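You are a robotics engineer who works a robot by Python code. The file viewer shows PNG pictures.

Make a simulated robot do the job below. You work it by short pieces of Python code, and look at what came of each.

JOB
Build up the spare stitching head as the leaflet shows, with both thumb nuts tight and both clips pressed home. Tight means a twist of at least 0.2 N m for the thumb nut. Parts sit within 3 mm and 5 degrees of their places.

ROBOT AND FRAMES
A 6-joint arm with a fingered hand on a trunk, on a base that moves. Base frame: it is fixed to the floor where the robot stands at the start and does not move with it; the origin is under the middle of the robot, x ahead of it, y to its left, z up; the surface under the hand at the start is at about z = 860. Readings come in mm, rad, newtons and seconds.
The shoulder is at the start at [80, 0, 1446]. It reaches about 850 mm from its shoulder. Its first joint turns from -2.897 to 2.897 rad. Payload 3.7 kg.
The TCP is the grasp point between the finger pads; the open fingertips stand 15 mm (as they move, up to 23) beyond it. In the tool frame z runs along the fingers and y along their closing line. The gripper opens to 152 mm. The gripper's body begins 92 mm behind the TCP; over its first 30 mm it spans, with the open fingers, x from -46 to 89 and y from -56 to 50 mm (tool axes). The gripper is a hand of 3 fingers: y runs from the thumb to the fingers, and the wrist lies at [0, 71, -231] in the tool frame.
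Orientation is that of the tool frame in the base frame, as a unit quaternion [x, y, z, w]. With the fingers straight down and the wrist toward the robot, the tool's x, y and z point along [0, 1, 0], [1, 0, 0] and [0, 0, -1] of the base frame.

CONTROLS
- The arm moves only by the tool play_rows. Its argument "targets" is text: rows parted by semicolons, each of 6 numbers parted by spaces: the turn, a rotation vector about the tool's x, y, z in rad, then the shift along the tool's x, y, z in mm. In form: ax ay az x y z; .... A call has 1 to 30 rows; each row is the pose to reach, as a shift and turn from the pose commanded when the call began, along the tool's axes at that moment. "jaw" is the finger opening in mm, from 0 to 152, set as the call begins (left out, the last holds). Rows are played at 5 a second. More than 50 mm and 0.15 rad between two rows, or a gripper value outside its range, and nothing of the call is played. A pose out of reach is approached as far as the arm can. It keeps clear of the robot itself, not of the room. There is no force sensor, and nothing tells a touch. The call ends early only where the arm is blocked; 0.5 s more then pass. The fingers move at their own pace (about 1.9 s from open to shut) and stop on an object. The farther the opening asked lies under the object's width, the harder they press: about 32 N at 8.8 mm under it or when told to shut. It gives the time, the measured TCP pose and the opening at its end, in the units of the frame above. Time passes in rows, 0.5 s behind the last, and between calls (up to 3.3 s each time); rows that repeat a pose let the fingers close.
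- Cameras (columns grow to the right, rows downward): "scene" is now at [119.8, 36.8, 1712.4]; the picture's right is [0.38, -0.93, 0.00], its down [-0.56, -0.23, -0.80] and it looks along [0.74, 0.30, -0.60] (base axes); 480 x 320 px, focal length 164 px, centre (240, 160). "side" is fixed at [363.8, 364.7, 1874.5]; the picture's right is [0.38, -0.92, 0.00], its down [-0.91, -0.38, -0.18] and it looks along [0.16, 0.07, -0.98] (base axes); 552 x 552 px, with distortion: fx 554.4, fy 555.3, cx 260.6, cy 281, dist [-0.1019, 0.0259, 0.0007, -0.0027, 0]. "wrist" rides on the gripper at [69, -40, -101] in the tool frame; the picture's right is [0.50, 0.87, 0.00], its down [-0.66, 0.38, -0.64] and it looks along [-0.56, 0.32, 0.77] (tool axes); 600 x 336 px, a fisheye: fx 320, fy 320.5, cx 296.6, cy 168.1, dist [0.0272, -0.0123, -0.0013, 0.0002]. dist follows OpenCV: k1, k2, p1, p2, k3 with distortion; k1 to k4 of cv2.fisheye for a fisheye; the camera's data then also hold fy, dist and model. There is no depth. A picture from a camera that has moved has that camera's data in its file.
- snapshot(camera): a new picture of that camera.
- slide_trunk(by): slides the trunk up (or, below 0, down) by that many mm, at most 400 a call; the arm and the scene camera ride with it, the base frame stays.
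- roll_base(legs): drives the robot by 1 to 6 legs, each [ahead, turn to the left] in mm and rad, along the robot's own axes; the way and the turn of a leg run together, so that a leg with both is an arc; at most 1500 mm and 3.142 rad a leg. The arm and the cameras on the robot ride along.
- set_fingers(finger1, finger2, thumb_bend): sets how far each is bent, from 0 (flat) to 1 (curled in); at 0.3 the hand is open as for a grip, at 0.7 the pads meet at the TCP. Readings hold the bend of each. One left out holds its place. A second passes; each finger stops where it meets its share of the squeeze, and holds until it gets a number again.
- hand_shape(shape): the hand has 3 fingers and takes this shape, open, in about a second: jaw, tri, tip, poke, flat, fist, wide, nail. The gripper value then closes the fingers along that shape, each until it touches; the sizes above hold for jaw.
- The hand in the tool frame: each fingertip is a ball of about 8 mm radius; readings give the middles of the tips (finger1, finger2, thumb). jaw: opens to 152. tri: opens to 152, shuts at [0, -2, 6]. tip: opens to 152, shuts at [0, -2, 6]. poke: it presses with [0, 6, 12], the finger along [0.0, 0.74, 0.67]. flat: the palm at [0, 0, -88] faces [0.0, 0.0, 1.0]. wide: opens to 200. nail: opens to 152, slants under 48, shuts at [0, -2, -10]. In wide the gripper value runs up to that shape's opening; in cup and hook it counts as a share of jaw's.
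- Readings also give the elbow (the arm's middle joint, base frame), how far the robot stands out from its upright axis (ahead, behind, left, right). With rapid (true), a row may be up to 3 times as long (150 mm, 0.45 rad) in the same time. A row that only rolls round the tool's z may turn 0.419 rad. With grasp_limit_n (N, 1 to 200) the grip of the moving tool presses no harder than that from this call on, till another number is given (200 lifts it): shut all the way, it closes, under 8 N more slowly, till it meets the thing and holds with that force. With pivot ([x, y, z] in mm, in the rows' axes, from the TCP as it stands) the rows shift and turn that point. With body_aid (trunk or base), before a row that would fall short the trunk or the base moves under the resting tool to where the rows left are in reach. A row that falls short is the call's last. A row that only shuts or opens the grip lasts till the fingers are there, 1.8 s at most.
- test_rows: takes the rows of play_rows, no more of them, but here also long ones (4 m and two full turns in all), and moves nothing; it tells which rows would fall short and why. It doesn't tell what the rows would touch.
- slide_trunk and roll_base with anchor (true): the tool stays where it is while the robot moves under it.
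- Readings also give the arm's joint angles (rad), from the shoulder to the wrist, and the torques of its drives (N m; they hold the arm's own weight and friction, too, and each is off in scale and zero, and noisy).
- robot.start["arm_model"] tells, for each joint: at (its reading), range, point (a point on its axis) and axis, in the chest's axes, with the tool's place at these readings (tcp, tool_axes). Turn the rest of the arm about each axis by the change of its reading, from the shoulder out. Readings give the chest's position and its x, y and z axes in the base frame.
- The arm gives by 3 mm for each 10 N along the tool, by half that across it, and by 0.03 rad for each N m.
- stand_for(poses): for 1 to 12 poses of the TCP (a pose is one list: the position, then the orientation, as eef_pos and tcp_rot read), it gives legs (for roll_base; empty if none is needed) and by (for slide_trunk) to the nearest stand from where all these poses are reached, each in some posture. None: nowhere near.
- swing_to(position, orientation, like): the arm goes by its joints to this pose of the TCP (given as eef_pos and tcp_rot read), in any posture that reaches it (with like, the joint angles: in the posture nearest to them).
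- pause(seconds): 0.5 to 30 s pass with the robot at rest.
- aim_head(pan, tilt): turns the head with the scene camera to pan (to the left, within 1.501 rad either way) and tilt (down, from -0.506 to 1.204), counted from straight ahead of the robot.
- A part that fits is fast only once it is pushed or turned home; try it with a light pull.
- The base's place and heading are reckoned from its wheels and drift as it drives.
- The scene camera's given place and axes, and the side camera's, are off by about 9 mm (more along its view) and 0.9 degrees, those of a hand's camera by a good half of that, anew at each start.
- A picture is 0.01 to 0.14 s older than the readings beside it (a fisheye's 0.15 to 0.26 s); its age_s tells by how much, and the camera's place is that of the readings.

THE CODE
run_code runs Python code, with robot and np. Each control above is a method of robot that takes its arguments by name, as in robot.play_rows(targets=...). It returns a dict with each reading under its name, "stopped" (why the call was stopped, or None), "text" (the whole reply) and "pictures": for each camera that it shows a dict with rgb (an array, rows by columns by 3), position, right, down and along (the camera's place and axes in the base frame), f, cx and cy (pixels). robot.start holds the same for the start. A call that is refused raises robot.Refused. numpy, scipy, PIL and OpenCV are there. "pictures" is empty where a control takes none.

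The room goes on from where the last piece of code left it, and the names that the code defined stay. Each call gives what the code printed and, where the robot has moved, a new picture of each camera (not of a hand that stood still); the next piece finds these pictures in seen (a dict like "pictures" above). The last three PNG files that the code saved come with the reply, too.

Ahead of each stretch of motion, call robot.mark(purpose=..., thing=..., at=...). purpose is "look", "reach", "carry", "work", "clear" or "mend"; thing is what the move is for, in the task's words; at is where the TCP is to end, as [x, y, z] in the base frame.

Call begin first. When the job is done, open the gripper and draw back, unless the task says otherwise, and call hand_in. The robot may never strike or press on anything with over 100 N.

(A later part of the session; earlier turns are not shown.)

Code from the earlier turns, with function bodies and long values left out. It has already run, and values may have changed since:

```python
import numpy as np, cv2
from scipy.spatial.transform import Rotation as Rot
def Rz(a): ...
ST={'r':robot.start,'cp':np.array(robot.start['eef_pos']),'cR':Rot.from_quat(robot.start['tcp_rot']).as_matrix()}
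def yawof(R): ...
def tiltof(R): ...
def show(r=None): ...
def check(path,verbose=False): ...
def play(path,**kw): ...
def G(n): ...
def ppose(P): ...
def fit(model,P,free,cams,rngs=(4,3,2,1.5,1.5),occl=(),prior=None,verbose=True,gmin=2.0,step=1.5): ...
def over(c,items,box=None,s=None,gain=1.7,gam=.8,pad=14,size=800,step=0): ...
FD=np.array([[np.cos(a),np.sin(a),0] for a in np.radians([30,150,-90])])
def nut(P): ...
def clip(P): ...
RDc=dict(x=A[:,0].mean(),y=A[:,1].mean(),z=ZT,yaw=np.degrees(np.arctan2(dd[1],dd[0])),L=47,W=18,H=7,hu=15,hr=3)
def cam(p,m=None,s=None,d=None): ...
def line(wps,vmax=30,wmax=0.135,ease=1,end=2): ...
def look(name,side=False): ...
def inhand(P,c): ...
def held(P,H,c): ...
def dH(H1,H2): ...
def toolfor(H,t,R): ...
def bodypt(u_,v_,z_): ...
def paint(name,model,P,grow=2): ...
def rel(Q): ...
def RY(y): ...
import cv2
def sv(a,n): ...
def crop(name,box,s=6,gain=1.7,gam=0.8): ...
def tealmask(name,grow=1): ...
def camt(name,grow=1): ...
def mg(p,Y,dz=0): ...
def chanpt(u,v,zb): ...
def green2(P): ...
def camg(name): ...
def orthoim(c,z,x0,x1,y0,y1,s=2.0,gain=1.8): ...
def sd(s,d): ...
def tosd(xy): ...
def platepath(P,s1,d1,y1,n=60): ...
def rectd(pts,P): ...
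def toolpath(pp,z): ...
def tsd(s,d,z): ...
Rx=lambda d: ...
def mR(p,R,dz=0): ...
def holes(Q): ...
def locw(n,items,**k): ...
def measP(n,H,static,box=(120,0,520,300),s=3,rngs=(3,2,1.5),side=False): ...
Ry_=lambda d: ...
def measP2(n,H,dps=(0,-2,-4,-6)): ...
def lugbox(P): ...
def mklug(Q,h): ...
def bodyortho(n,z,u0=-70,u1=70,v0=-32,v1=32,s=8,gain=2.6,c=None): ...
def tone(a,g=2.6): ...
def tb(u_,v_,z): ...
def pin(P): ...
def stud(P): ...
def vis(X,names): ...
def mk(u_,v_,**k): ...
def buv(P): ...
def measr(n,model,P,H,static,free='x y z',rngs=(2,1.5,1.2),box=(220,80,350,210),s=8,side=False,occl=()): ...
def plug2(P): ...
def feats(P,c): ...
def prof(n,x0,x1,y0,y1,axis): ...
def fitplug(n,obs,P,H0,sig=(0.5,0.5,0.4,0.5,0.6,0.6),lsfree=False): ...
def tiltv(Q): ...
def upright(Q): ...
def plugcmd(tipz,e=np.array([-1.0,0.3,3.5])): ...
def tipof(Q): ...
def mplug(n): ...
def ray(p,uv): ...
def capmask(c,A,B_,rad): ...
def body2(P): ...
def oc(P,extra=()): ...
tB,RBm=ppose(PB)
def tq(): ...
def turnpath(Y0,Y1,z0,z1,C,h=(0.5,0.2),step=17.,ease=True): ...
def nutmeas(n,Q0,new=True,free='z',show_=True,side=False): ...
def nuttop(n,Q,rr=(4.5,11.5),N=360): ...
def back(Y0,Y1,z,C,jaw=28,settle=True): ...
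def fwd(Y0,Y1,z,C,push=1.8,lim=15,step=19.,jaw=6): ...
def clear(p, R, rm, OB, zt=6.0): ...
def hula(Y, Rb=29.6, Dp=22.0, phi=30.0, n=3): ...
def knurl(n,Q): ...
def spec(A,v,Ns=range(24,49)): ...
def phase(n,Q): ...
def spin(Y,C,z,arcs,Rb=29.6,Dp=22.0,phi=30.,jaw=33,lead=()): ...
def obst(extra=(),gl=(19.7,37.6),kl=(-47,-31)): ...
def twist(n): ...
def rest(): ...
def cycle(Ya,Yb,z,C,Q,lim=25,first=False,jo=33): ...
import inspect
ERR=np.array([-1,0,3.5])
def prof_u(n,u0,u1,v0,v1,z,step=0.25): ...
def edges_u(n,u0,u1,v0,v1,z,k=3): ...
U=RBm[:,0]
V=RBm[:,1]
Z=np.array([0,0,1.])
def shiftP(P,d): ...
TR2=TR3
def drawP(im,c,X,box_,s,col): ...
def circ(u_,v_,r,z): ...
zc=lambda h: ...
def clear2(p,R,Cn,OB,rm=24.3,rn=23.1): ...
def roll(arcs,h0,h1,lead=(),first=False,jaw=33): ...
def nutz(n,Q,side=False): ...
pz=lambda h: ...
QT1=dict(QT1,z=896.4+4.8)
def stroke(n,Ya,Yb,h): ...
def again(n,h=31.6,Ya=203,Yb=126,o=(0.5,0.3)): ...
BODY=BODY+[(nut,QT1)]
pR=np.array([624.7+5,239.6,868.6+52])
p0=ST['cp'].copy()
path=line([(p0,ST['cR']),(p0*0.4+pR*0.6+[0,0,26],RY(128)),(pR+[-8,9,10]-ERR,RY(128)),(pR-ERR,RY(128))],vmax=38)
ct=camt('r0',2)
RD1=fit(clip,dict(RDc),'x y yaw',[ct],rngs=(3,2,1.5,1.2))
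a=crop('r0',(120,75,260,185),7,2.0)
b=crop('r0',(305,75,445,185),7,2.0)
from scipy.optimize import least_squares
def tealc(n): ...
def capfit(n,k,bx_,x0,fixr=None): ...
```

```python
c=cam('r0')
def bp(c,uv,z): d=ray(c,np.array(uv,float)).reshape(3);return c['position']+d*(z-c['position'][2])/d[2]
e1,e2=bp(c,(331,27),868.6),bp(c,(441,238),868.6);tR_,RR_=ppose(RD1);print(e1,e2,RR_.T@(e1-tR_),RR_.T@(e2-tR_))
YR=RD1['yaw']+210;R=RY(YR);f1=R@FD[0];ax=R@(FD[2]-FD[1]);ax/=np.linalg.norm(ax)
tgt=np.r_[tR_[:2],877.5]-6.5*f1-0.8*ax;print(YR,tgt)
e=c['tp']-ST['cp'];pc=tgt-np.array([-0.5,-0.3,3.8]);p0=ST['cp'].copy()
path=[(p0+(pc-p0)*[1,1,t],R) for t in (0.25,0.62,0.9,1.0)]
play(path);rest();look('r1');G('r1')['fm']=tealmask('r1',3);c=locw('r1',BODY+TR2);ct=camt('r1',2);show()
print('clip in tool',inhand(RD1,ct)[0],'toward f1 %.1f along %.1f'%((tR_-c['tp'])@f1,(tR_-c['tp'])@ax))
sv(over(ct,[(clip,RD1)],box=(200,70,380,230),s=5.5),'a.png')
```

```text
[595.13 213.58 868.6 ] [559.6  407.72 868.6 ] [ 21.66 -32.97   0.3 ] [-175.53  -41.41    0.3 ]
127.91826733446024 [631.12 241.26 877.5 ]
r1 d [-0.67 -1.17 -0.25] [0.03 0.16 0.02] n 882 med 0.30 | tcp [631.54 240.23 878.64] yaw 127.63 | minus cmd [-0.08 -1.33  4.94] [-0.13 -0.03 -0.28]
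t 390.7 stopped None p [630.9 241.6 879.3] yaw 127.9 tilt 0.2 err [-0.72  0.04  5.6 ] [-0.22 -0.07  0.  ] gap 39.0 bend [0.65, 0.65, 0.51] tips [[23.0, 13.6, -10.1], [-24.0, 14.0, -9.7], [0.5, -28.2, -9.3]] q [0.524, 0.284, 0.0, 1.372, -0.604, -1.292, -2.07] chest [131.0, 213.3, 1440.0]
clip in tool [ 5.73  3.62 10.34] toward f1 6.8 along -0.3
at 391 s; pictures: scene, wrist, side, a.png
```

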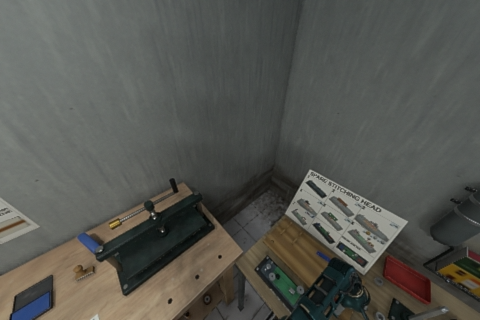

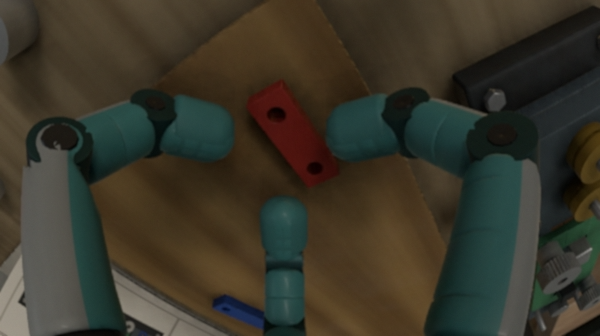

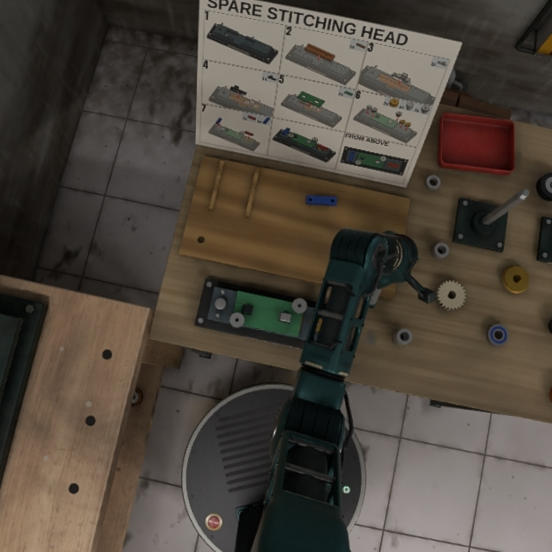

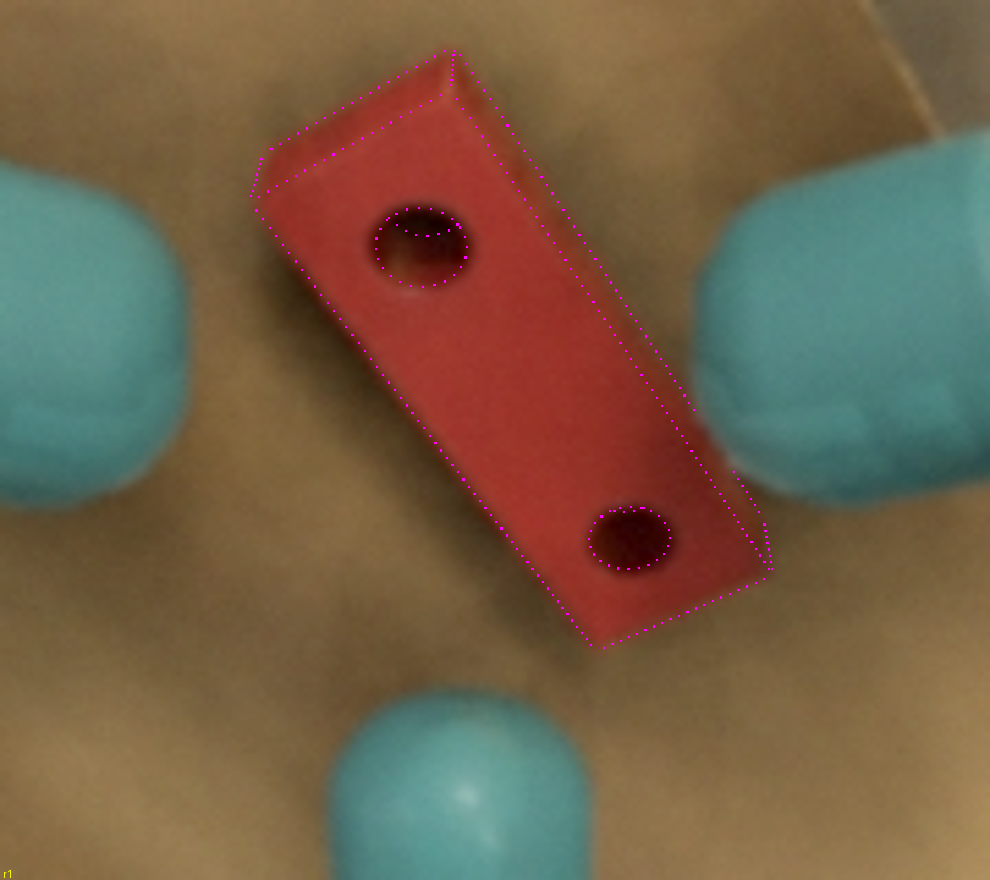

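```python
def lookc(n,P,items=None,box_=(200,70,380,230),s=5.5,free='x y yaw',model=clip):
    look(n);G(n)['fm']=tealmask(n,3);paint(n,model,P,4);c=locw(n,BODY+TR2 if items is None else items);ct=camt(n,2);show()
    Pf=fit(model,dict(P),free,[ct],rngs=(4,3,2,1.5,1.2));print('in tool',inhand(Pf,ct)[0])
    sv(over(ct,[(model,Pf)],box=box_,s=s),'a.png');return Pf,ct
TR2=[t for t in TR2 if t[1] is not RDc];print(len(TR2))
p0=ST['cp'].copy()
play([(p0-1.0*ax-3*Z,R),(p0-1.0*ax-5.5*Z,R)]);rest();Pf,ct=lookc('r2',RD1);tq()
```

```text
2
r2 d [-0.32  0.26 -1.6 ] [-0.02  0.08 -0.03] n 620 med 0.35 | tcp [630.69 241.06 872.81] yaw 127.69 | minus cmd [-0.8  -1.49  4.61] [-0.15 -0.06 -0.23]
t 392.0 stopped None p [629.7 243.1 873.9] yaw 127.9 tilt 0.3 err [-1.79  0.55  5.7 ] [-0.25  0.03  0.  ] gap 39.0 bend [0.65, 0.65, 0.51] tips [[23.0, 13.6, -10.1], [-24.0, 14.0, -9.7], [0.5, -28.2, -9.3]] q [0.522, 0.283, 0.0, 1.351, -0.609, -1.274, -2.056] chest [131.0, 213.3, 1440.0]
clip x=624.77(0.04) y=239.80(0.07) yaw=-82.00(0.16) | [('r2', 174, 0.23)]
in tool [5.45 2.64 4.51]
torques [-1.13, 11.14, -1.46, 5.26, -0.38, 0.28, -0.09]
at 392 s; pictures: scene, wrist, side, a.png
```

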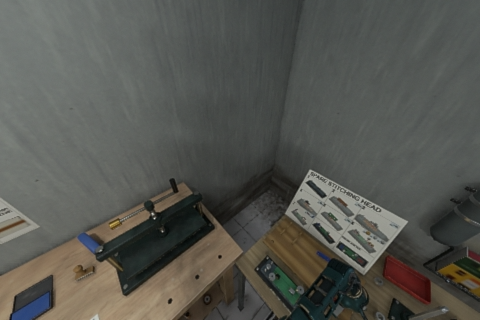

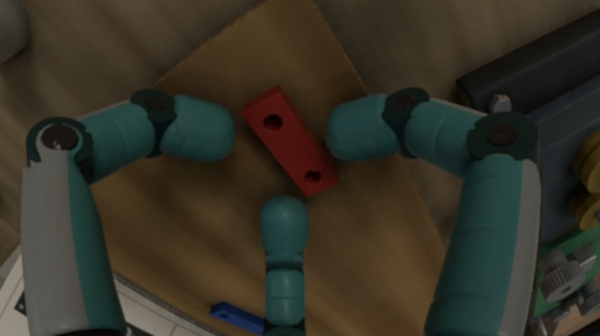

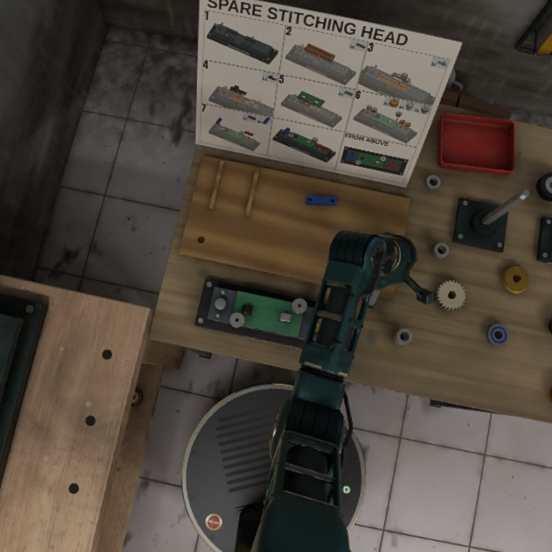

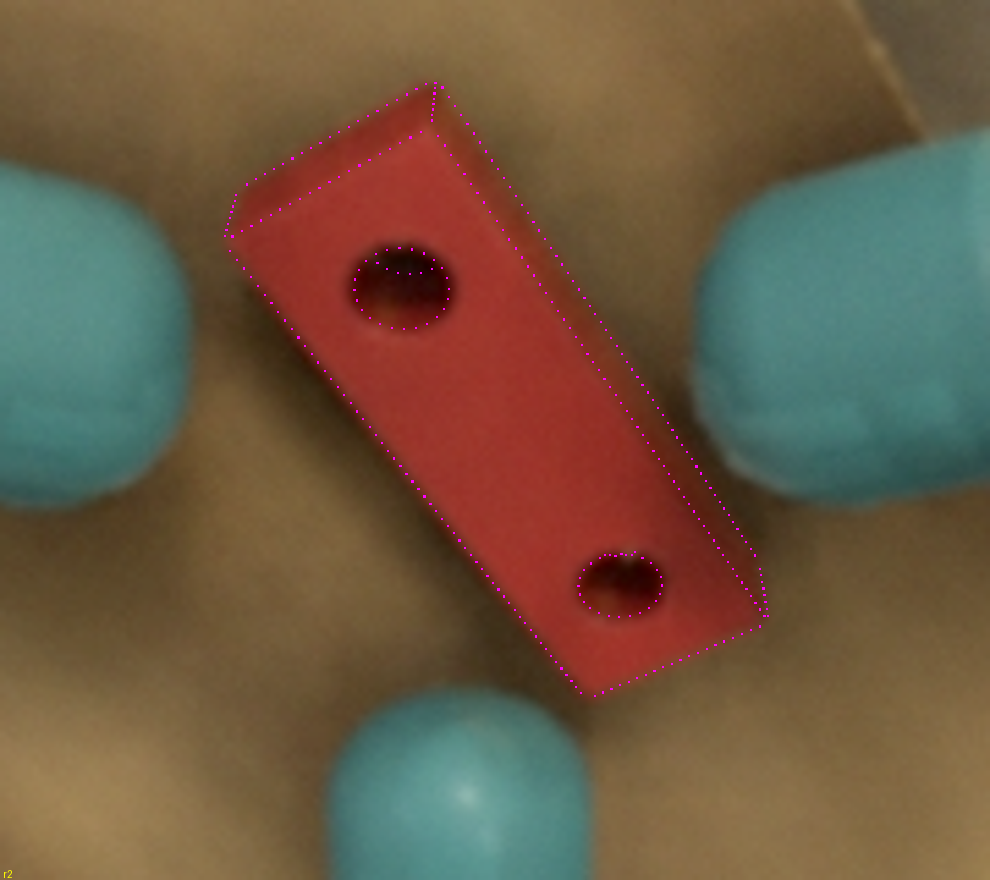

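```python
p0=ST['cp'].copy()
play([(p0-2.6*Z,R)]);rest();Pf,ct=lookc('r3',RD1);tq()
```

```text
r3 d [-0.5  -0.37 -1.42] [0.03 0.07 0.03] n 635 med 0.34 | tcp [630.86 241.32 869.99] yaw 127.76 | minus cmd [-0.62 -1.23  4.39] [-0.16 -0.06 -0.16]
t 393.1 stopped None p [629.9 242.8 870.6] yaw 127.9 tilt 0.3 err [-1.59  0.25  5.  ] [-0.25  0.03  0.  ] gap 39.0 bend [0.65, 0.65, 0.51] tips [[23.0, 13.6, -10.1], [-24.0, 14.0, -9.7], [0.5, -28.2, -9.3]] q [0.522, 0.284, 0.0, 1.339, -0.611, -1.265, -2.049] chest [131.0, 213.3, 1440.0]
clip x=624.95(0.04) y=240.10(0.06) yaw=-82.00(0.15) | [('r3', 174, 0.2)]
in tool [5.43 2.66 1.69]
torques [-0.19, 11.27, -1.0, 5.34, -0.41, 0.32, -0.01]
at 393 s; pictures: scene, wrist, side, a.png
```

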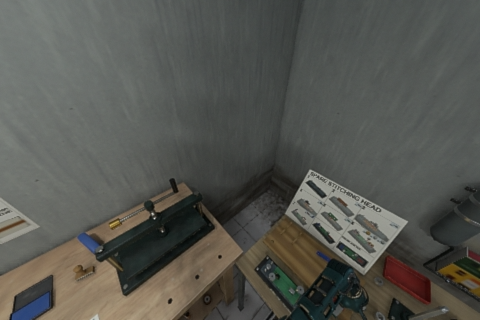

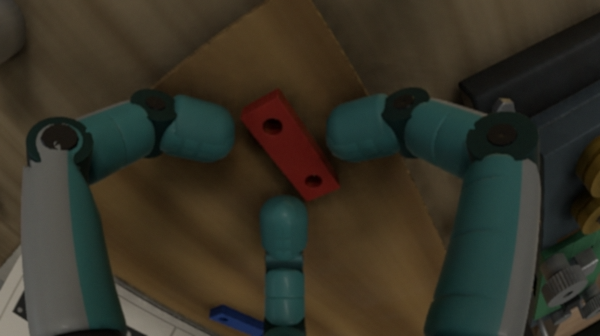

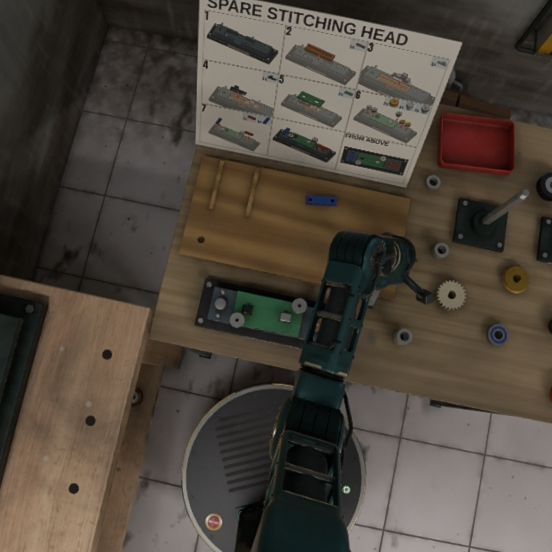

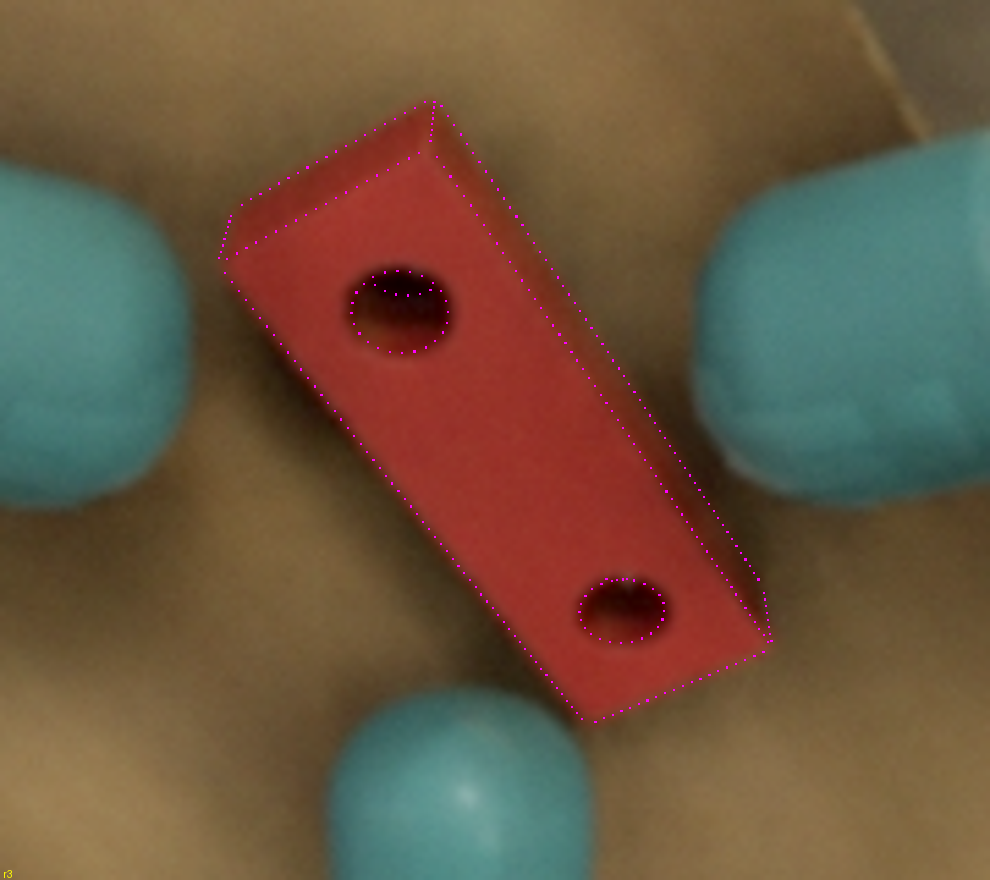

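```python
p0=ST['cp'].copy()
play([(p0-2.6*Z,R)]);rest();Pf,ct=lookc('r4',RD1);tq()
```

```text
r4 d [0.51 0.63 0.22] [-0.08 -0.   -0.01] n 658 med 0.31 | tcp [630.83 241.33 867.64] yaw 127.76 | minus cmd [-0.66 -1.22  4.64] [-0.18 -0.09 -0.16]
t 394.1 stopped None p [629.9 242.6 868.7] yaw 127.8 tilt 0.3 err [-1.59  0.05  5.7 ] [-0.18 -0.18 -0.11] gap 39.0 bend [0.65, 0.65, 0.51] tips [[23.0, 13.6, -10.1], [-24.0, 14.0, -9.7], [0.5, -28.2, -9.3]] q [0.522, 0.284, 0.0, 1.33, -0.613, -1.257, -2.044] chest [130.8, 213.2, 1440.0]
clip x=624.97(0.03) y=240.09(0.06) yaw=-81.93(0.15) | [('r4', 169, 0.19)]
in tool [ 5.39  2.6  -0.66]
torques [-0.06, 9.89, -0.84, 5.14, -0.3, 0.19, -0.06]
at 394 s; pictures: scene, wrist, side, a.png
```

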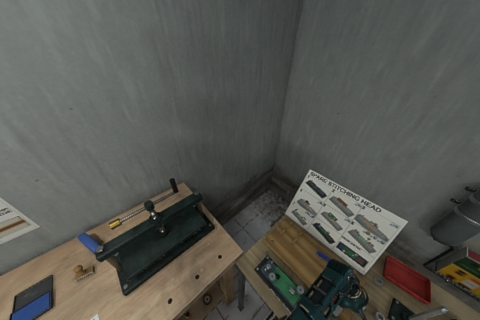

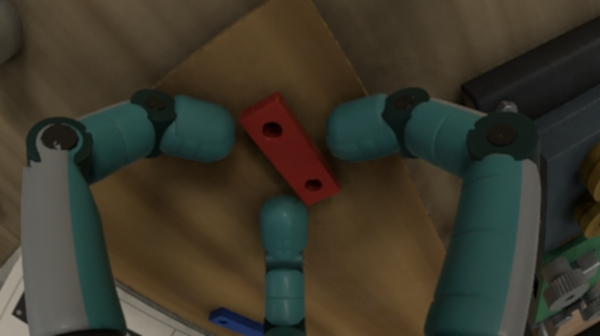

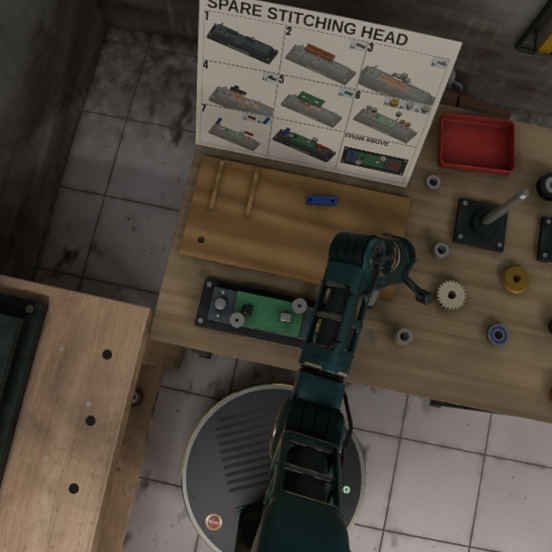

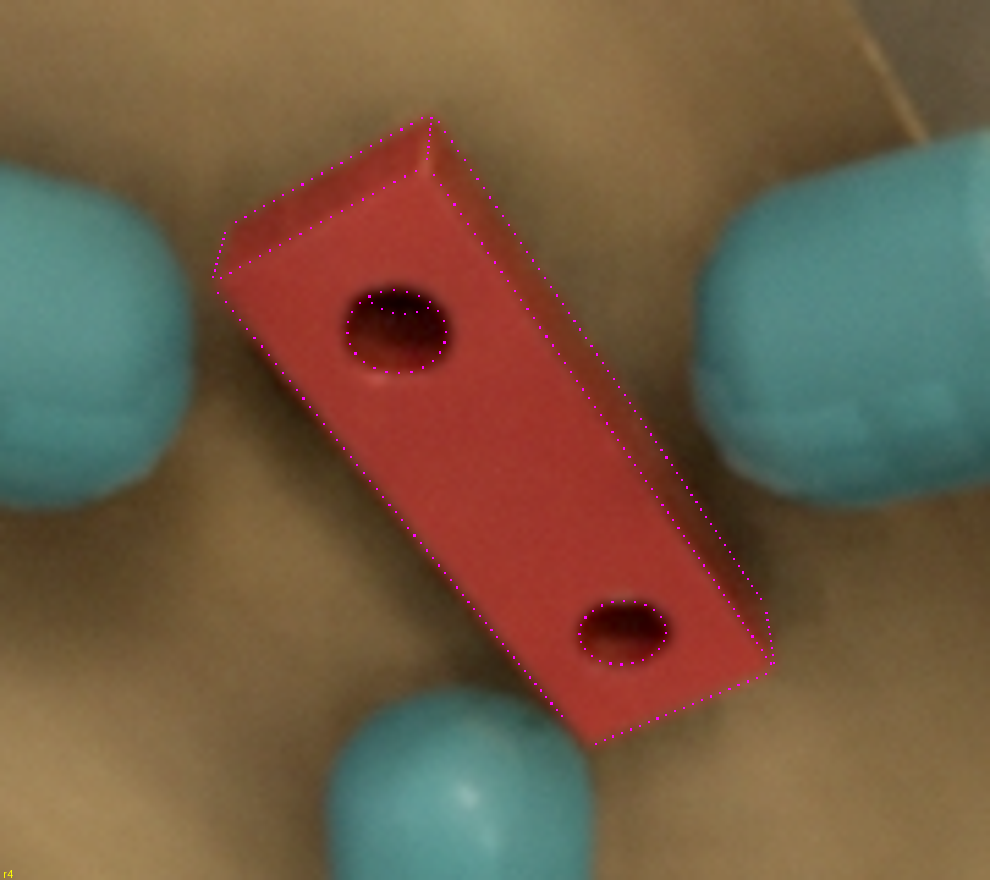

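```python
p0=ST['cp'].copy()
play([(p0-0.7*Z,R)]*2+[(p0-0.7*Z,R)]*4,jaw=0,grasp_limit_n=5);Pf,ct=lookc('r5',Pf);tq()
```

```text
r5 d [-1.06  0.23 -1.83] [-0.16  0.05  0.06] n 851 med 0.27 | tcp [630.16 241.32 866.83] yaw 127.74 | minus cmd [-1.33 -1.23  4.53] [-0.18  0.09 -0.18]
t 395.8 stopped None p [629.3 242.6 869.2] yaw 127.8 tilt 0.1 err [-2.19  0.05  6.9 ] [-0.11 -0.04 -0.11] gap 22.2 bend [0.7, 0.71, 0.56] tips [[17.1, 9.8, -10.1], [-16.0, 9.4, -10.7], [0.4, -18.0, -11.6]] q [0.522, 0.284, 0.0, 1.326, -0.613, -1.257, -2.044] chest [130.7, 213.2, 1440.0]
clip x=624.60(0.06) y=239.49(0.06) yaw=-82.13(0.20) | [('r5', 116, 0.23)]
in tool [ 5.52  1.95 -1.46]
torques [-0.59, 10.85, -0.86, 5.29, -0.41, 0.34, 0.08]
at 396 s; pictures: scene, wrist, side, a.png
```

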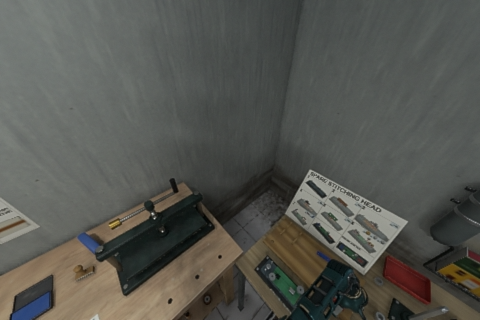

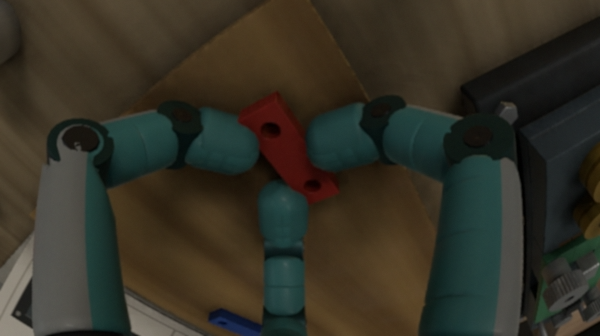

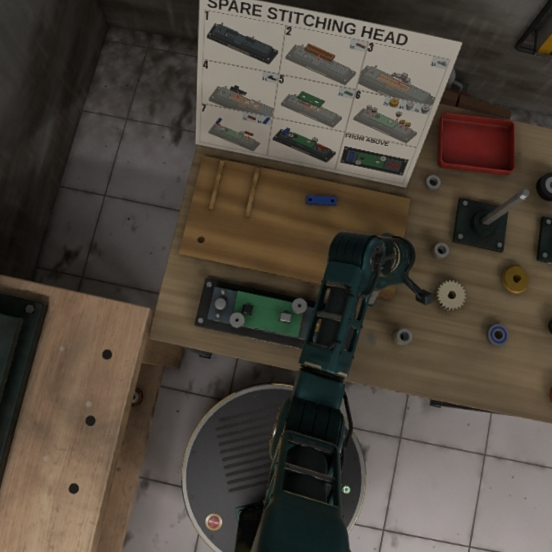

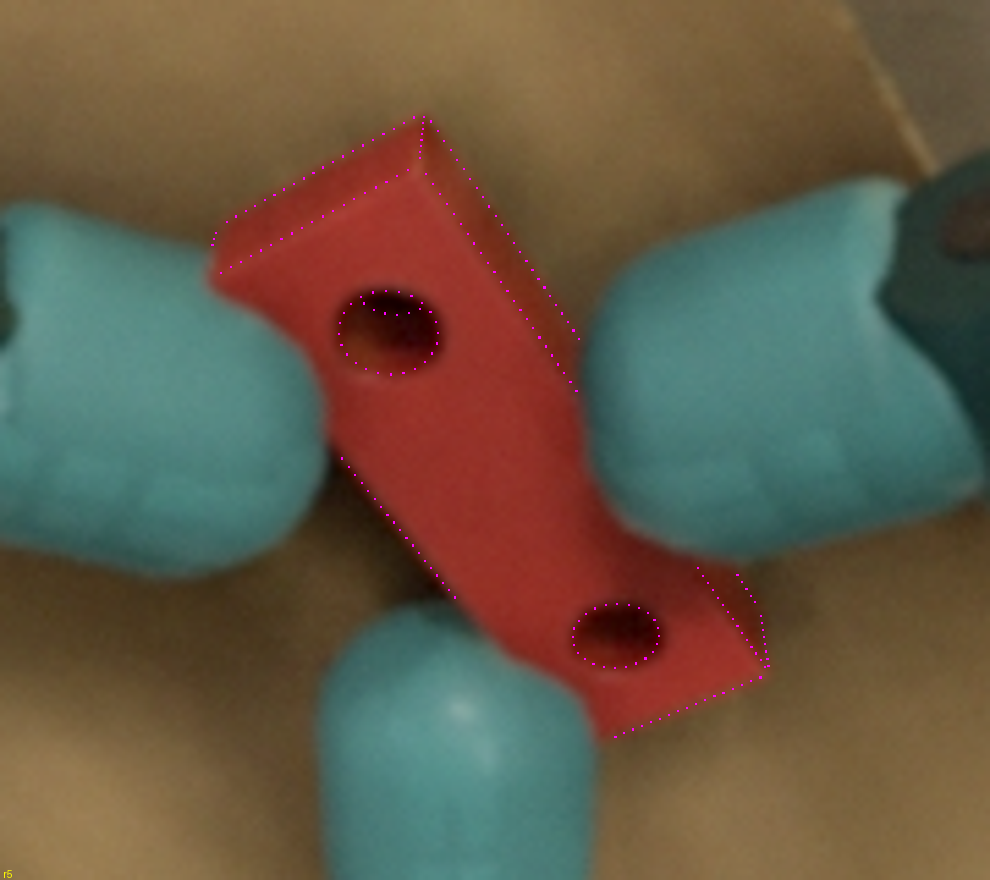

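```python
Hr=inhand(Pf,ct);RD2=Pf
robot.mark(purpose='carry',thing='red clip',at=[float(x) for x in bodypt(102.3,5.5,19)])
p0=ST['cp'].copy()
play([(p0+z*Z,R) for z in (4,11,19,27)]);rest()
look('r6');Q=held(RD2,Hr,cam('r6'));G('r6')['fm']=tealmask('r6',3);paint('r6',clip,Q,6);c=locw('r6',BODY+TR2);ct=camt('r6',2);show()
Q=held(RD2,Hr,ct);Qf=fit(clip,dict(Q),'x y z yaw rx ry',[ct],rngs=(4,3,2,1.5,1.2));print(dH(Hr,inhand(Qf,ct)),tiltv(Qf))
sv(over(ct,[(clip,Qf)],box=(200,70,380,230),s=5.5),'a.png')
```

```text
r6 d [ 1.18 -0.5  -0.4 ] [-0.11  0.03  0.03] n 882 med 0.31 | tcp [631.18 241.37 893.49] yaw 127.78 | minus cmd [-0.31 -1.19  4.19] [-0.21 -0.03 -0.14]
t 397.6 stopped None p [630.2 243.2 893.6] yaw 127.8 tilt 0.1 err [-1.29  0.65  4.3 ] [-0.11 -0.04 -0.11] gap 22.0 bend [0.7, 0.71, 0.57] tips [[17.1, 9.8, -10.1], [-15.3, 8.9, -10.2], [0.4, -18.0, -11.6]] q [0.522, 0.281, 0.0, 1.429, -0.597, -1.339, -2.1] chest [131.1, 213.3, 1440.0]
clip x=625.51(0.15) y=239.77(0.35) z=894.76(0.49) yaw=-82.22(0.24) rx=-0.24(0.97) ry=-1.17(0.59) | [('r6', 115, 0.23)]
(array([-0.25, -0.09, -0.19]), array([-0.34, -1.11, -0.12])) [-1.2  0.3]
at 398 s; pictures: scene, wrist, side, a.png
```

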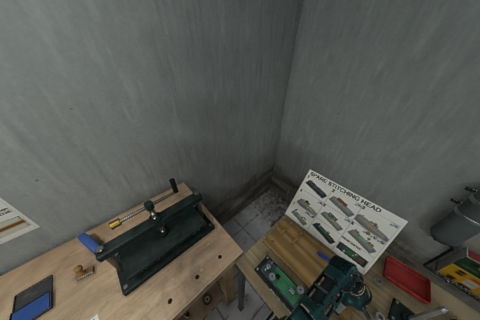

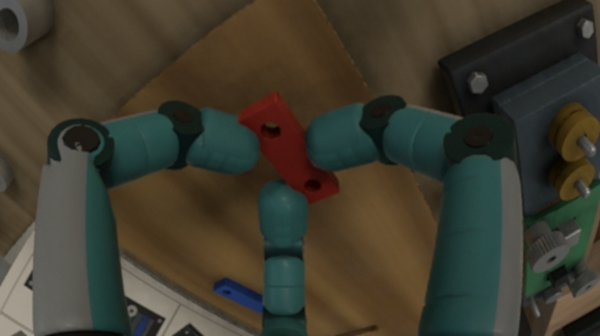

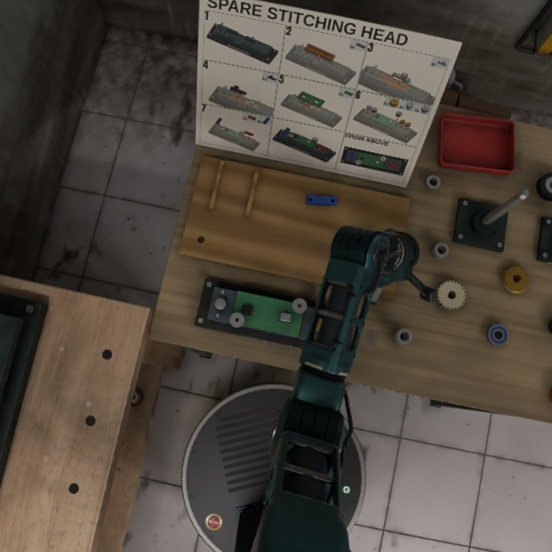

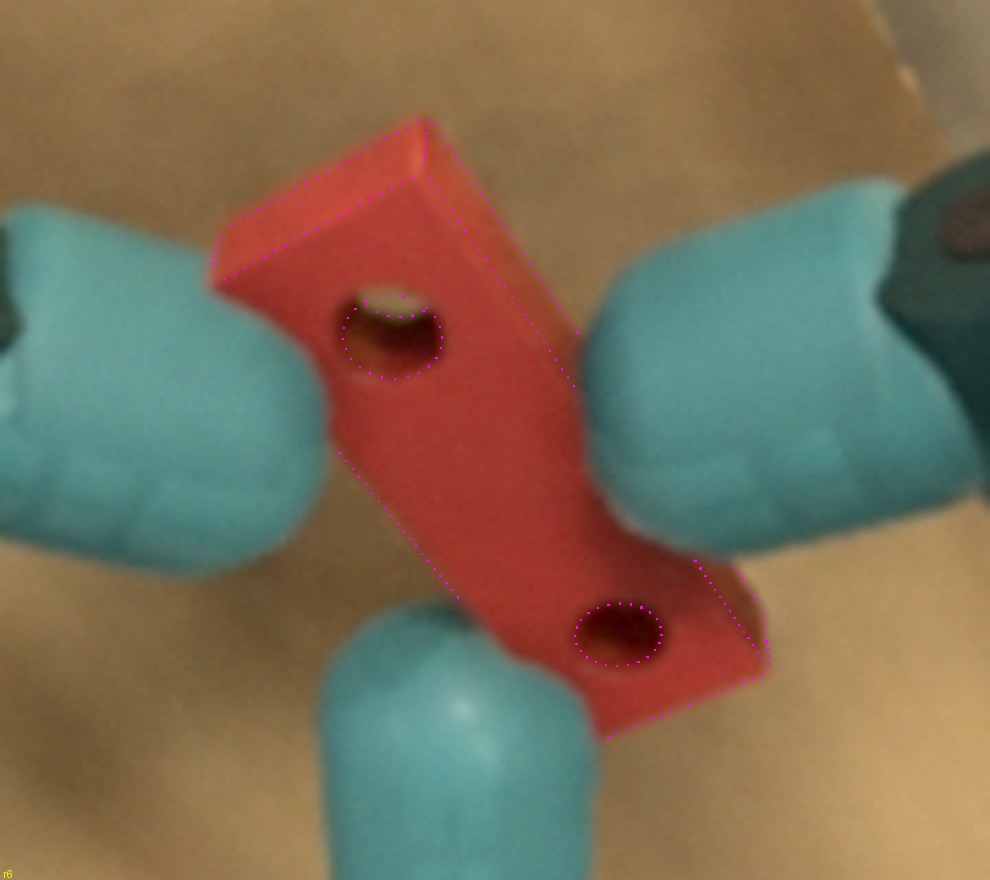

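```python
sv(crop('r6',(290,80,470,200),6,2.0),'a.png')
x1=capfit('r6',0,(300,98,356,175),[24,-9,1.2,10]);x3=capfit('r6',2,(205,100,265,180),[24,-9,1.2,10])
c=cam('r6');o=c['tR'].T@(c['position']-c['tp'])
def inplane(uv,k,lat):
    d=c['tR'].T@ray(c,np.array(uv,float)).reshape(3);n_=np.cross([0,0,1.],FD[k]);n_*=np.sign(n_@o)
    t=(lat-o@n_)/(d@n_);X=o+t*d;return np.round([X@FD[k],X[2]],1)
for lat in (9,10,11):
    print(lat,'DIP',inplane((378.5,112),0,lat),inplane((184,117),2,lat),'PIP',inplane((476,137),0,lat+2))
```

```text
r6 0 r 22.7 z -7.3 slant 77 rho 10.6 rms 0.22 173
r6 2 r 19.9 z -9.6 slant 96 rho 9.6 rms 0.53 180
9 DIP [ 41.7 -16.3] [ 39.6 -16.5] PIP [ 61.1 -46.2]
10 DIP [ 41.7 -17.8] [ 39.5 -17.9] PIP [ 60.8 -47.3]
11 DIP [ 41.7 -19.4] [ 39.4 -19.3] PIP [ 60.5 -48.3]
at 398 s; pictures: a.png
```

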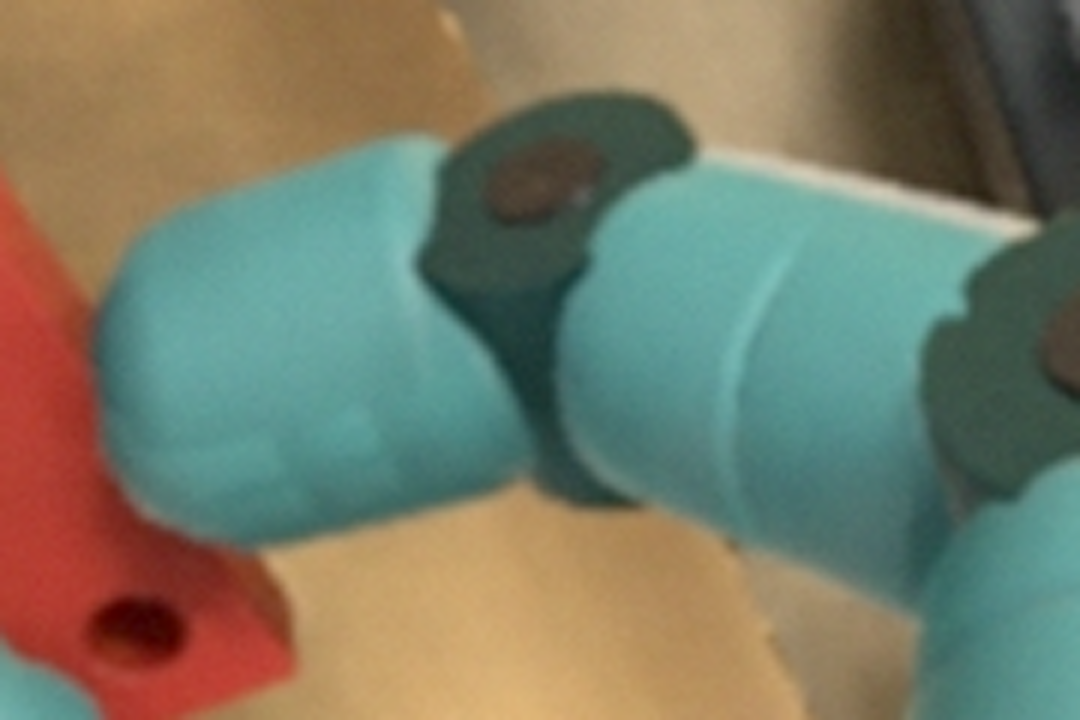

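```python
Hr=(inhand(Qf,ct)[0]*0.4+Hr[0]*0.6,Hr[1]);print(Hr[0])
def clipR(yaw,tu=0.,tv=0.): return RBm@Rot.from_rotvec(np.radians([tu,tv,0])).as_matrix()@Rz(np.radians(yaw))
pT,RT=toolfor(Hr,bodypt(102.3,0,28),clipR(0));print(pT,yawof(RT),tiltof(RT))
eR=Rot.from_rotvec(np.radians([-0.2,0.1,-0.15])).as_matrix();RT=eR.T@RT
pT=pT-np.array([-0.7,0,3.8]);p0=ST['cp'].copy();R=ST['cR']
path=line([(p0,R),(p0+[-12,4,26],R),(p0*0.35+pT*0.65+[0,0,20],RT),(pT+[8,-3,4],RT),(pT,RT)],vmax=26);print(len(path),check(path))
play(path);rest()
def clipmeas(n,P,H,free='x y z yaw',box_=(200,60,380,230),s=5.5):
    look(n);G(n)['fm']=tealmask(n,3);Q=held(P,H,cam(n));paint(n,clip,Q,5);c=locw(n,BODY+TR2);ct=camt(n,2)
    Q=held(P,H,ct);print('as held',np.round(rel(Q)[0],2),np.round(rel(Q)[1],1))
    Qf=fit(clip,dict(Q),free,[ct],rngs=(3,2,1.5,1.2));print('fit',np.round(rel(Qf)[0],2),np.round(rel(Qf)[1],1),'slip',dH(H,inhand(Qf,ct)));show()
    sv(over(ct,[(clip,Qf)]+BODY,box=box_,s=s),'a.png');sv(crop(n,box_,s,2.2),'b.png');return Q,Qf,ct
Q,Qf,ct=clipmeas('r7',RD2,Hr,box_=(190,20,400,240),s=4.6)
```

```text
[ 5.5   2.05 -1.38]
[504.84 288.99 923.  ] 130.3223774846165 0.19481346255494283
8 0.42240401151725826
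r7 d [-0.14 -0.24 -1.33] [ 0.06  0.01 -0.05] n 593 med 0.24 | tcp [504.86 288.56 922.53] yaw 130.32 | minus cmd [-0.67 -0.43  3.33] [ 0.23  0.03 -0.16]
as held [102.74  -0.06  27.51] [ 0.1  0.4 -0. ]
clip x=499.14(0.11) y=286.29(0.20) z=924.27(0.29) yaw=-79.32(0.25) | [('r7', 107, 0.26)]
fit [102.97  -0.31  27.87] [0.1 0.4 0.2] slip (array([ 0.23, -0.25,  0.37]), array([-0.  ,  0.  ,  0.24]))
t 400.0 stopped None p [504.1 288.7 922.6] yaw 130.5 tilt 0.1 err [-1.44 -0.29  3.4 ] [0.09 0.06 0.02] gap 21.9 bend [0.7, 0.71, 0.57] tips [[17.1, 9.8, -10.1], [-15.1, 9.0, -11.4], [0.4, -18.0, -11.6]] q [0.316, -0.052, 0.0, 1.972, -0.632, -1.599, -2.094] chest [131.0, 213.3, 1440.0]
at 400 s; pictures: scene, wrist, side, a.png, b.png
```

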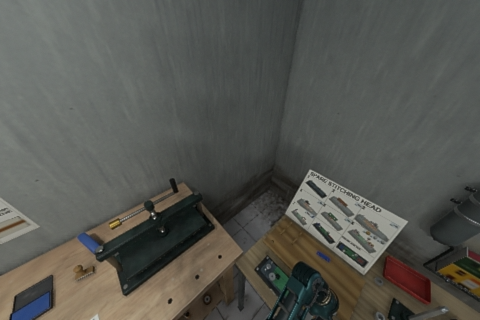

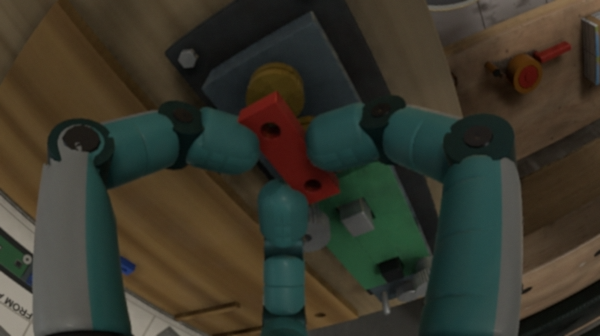

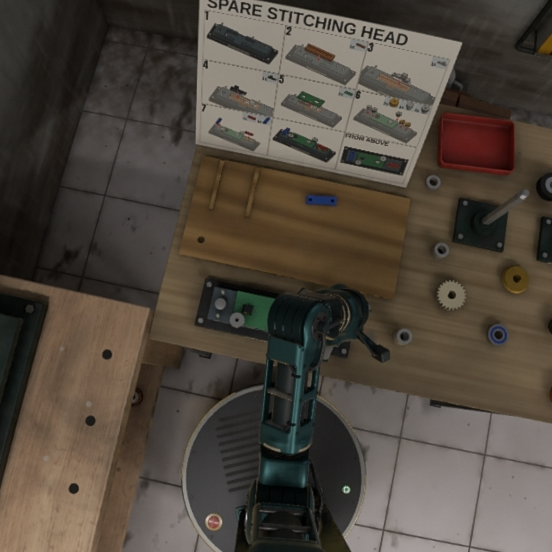

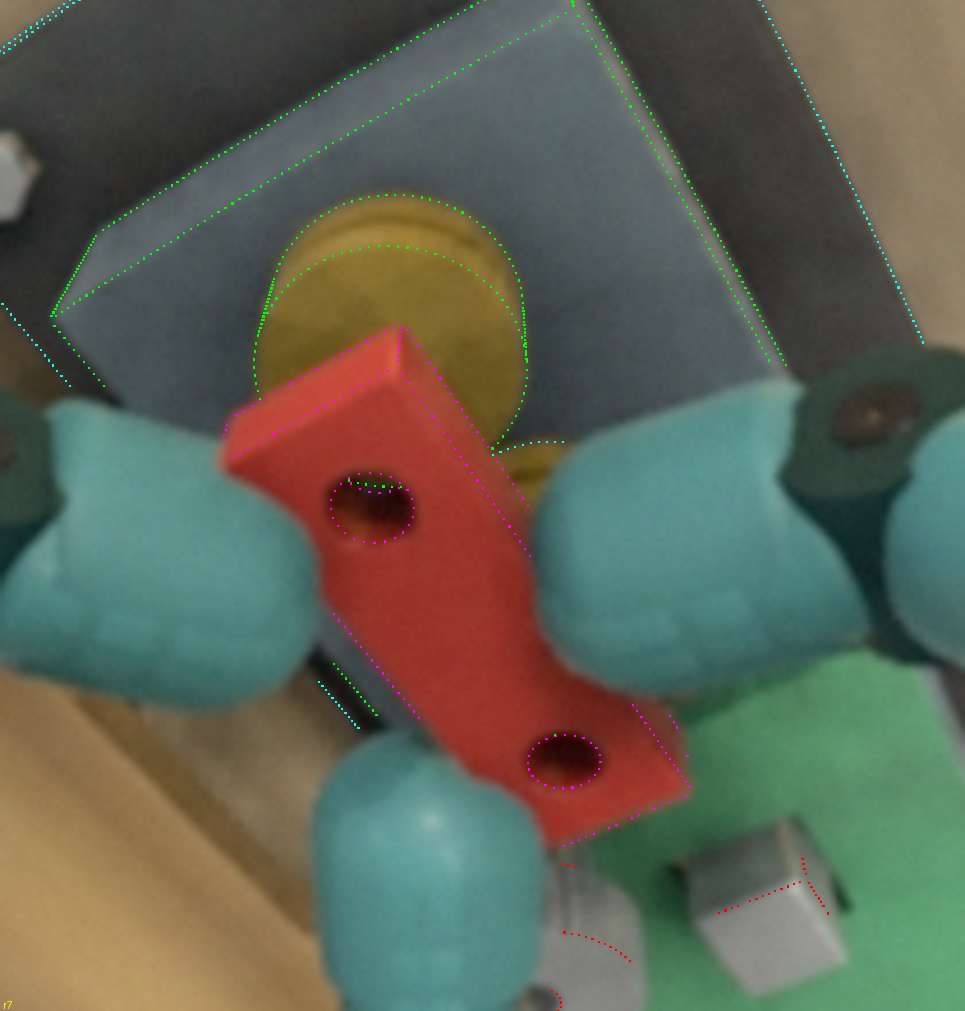

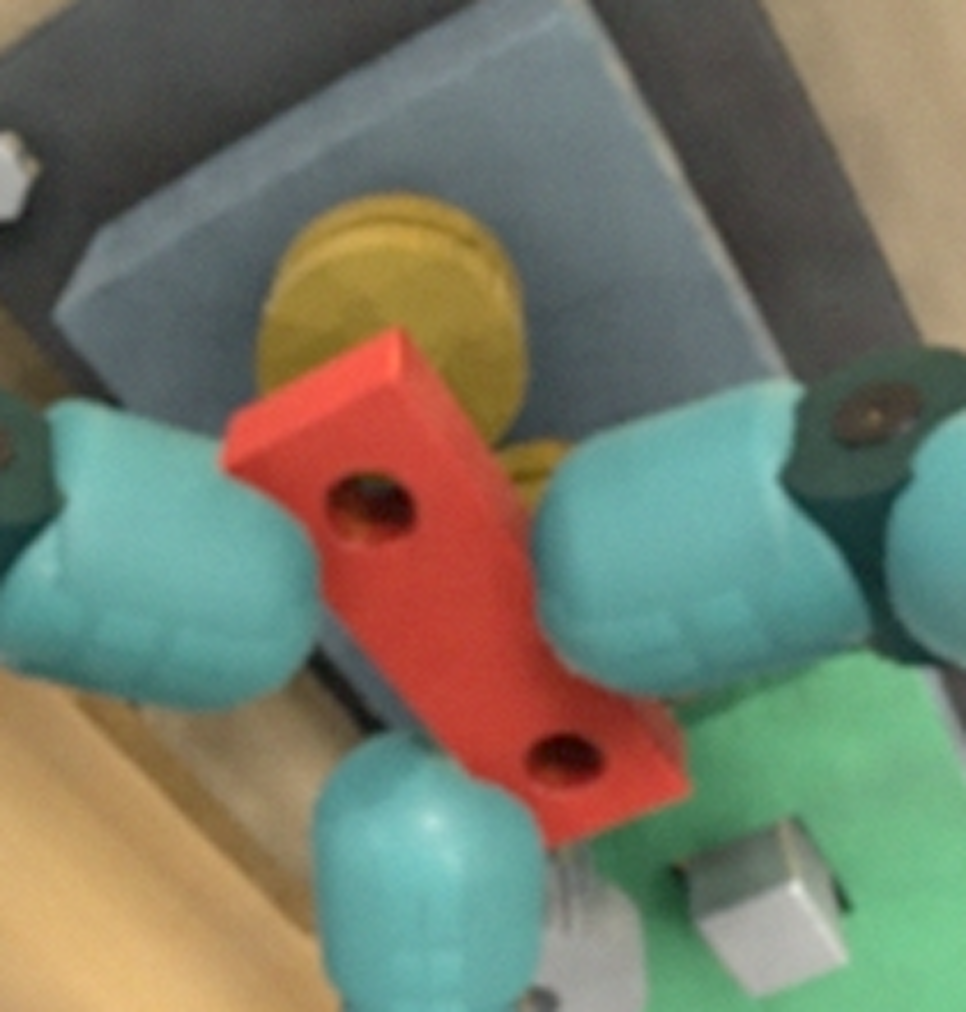

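```python
q=(rel(Q)[0]+rel(Qf)[0])/2;Hr=((Hr[0]+inhand(Qf,ct)[0])/2,Hr[1])
d=RBm@(np.array([102.3,0,22.0])-q);print(d);p0=ST['cp'].copy();R=ST['cR']
play([(p0+d*[1,1,0.6],R),(p0+d,R)]);rest();Q,Qf,ct=clipmeas('r8',RD2,Hr,box_=(190,20,400,240),s=4.6);tq()
```

```text
[ 0.08  0.58 -5.69]
r8 d [-0.06  0.53 -1.83] [ 0.1  -0.06 -0.11] n 543 med 0.23 | tcp [505.26 289.   916.41] yaw 130.29 | minus cmd [-0.35 -0.56  2.89] [ 0.24 -0.07 -0.18]
as held [102.48   0.29  21.56] [ 0.2  0.4 -0. ]
clip x=499.53(0.09) y=286.68(0.17) z=918.21(0.25) yaw=-79.38(0.21) | [('r8', 113, 0.23)]
fit [102.65   0.15  21.82] [0.2 0.4 0.2] slip (array([ 0.17, -0.13,  0.26]), array([-0. ,  0. ,  0.2]))
t 401.2 stopped None p [504.6 289.9 917.3] yaw 130.5 tilt 0.1 err [-1.01  0.34  3.79] [0.09 0.06 0.02] gap 21.9 bend [0.7, 0.71, 0.57] tips [[17.1, 9.8, -10.1], [-15.1, 9.0, -11.4], [0.4, -18.0, -11.6]] q [0.316, -0.054, 0.0, 1.951, -0.632, -1.58, -2.08] chest [131.0, 213.3, 1440.0]
torques [-0.77, 5.36, -0.92, 5.39, -0.44, 0.34, -0.08]
at 401 s; pictures: scene, wrist, side, a.png, b.png
```

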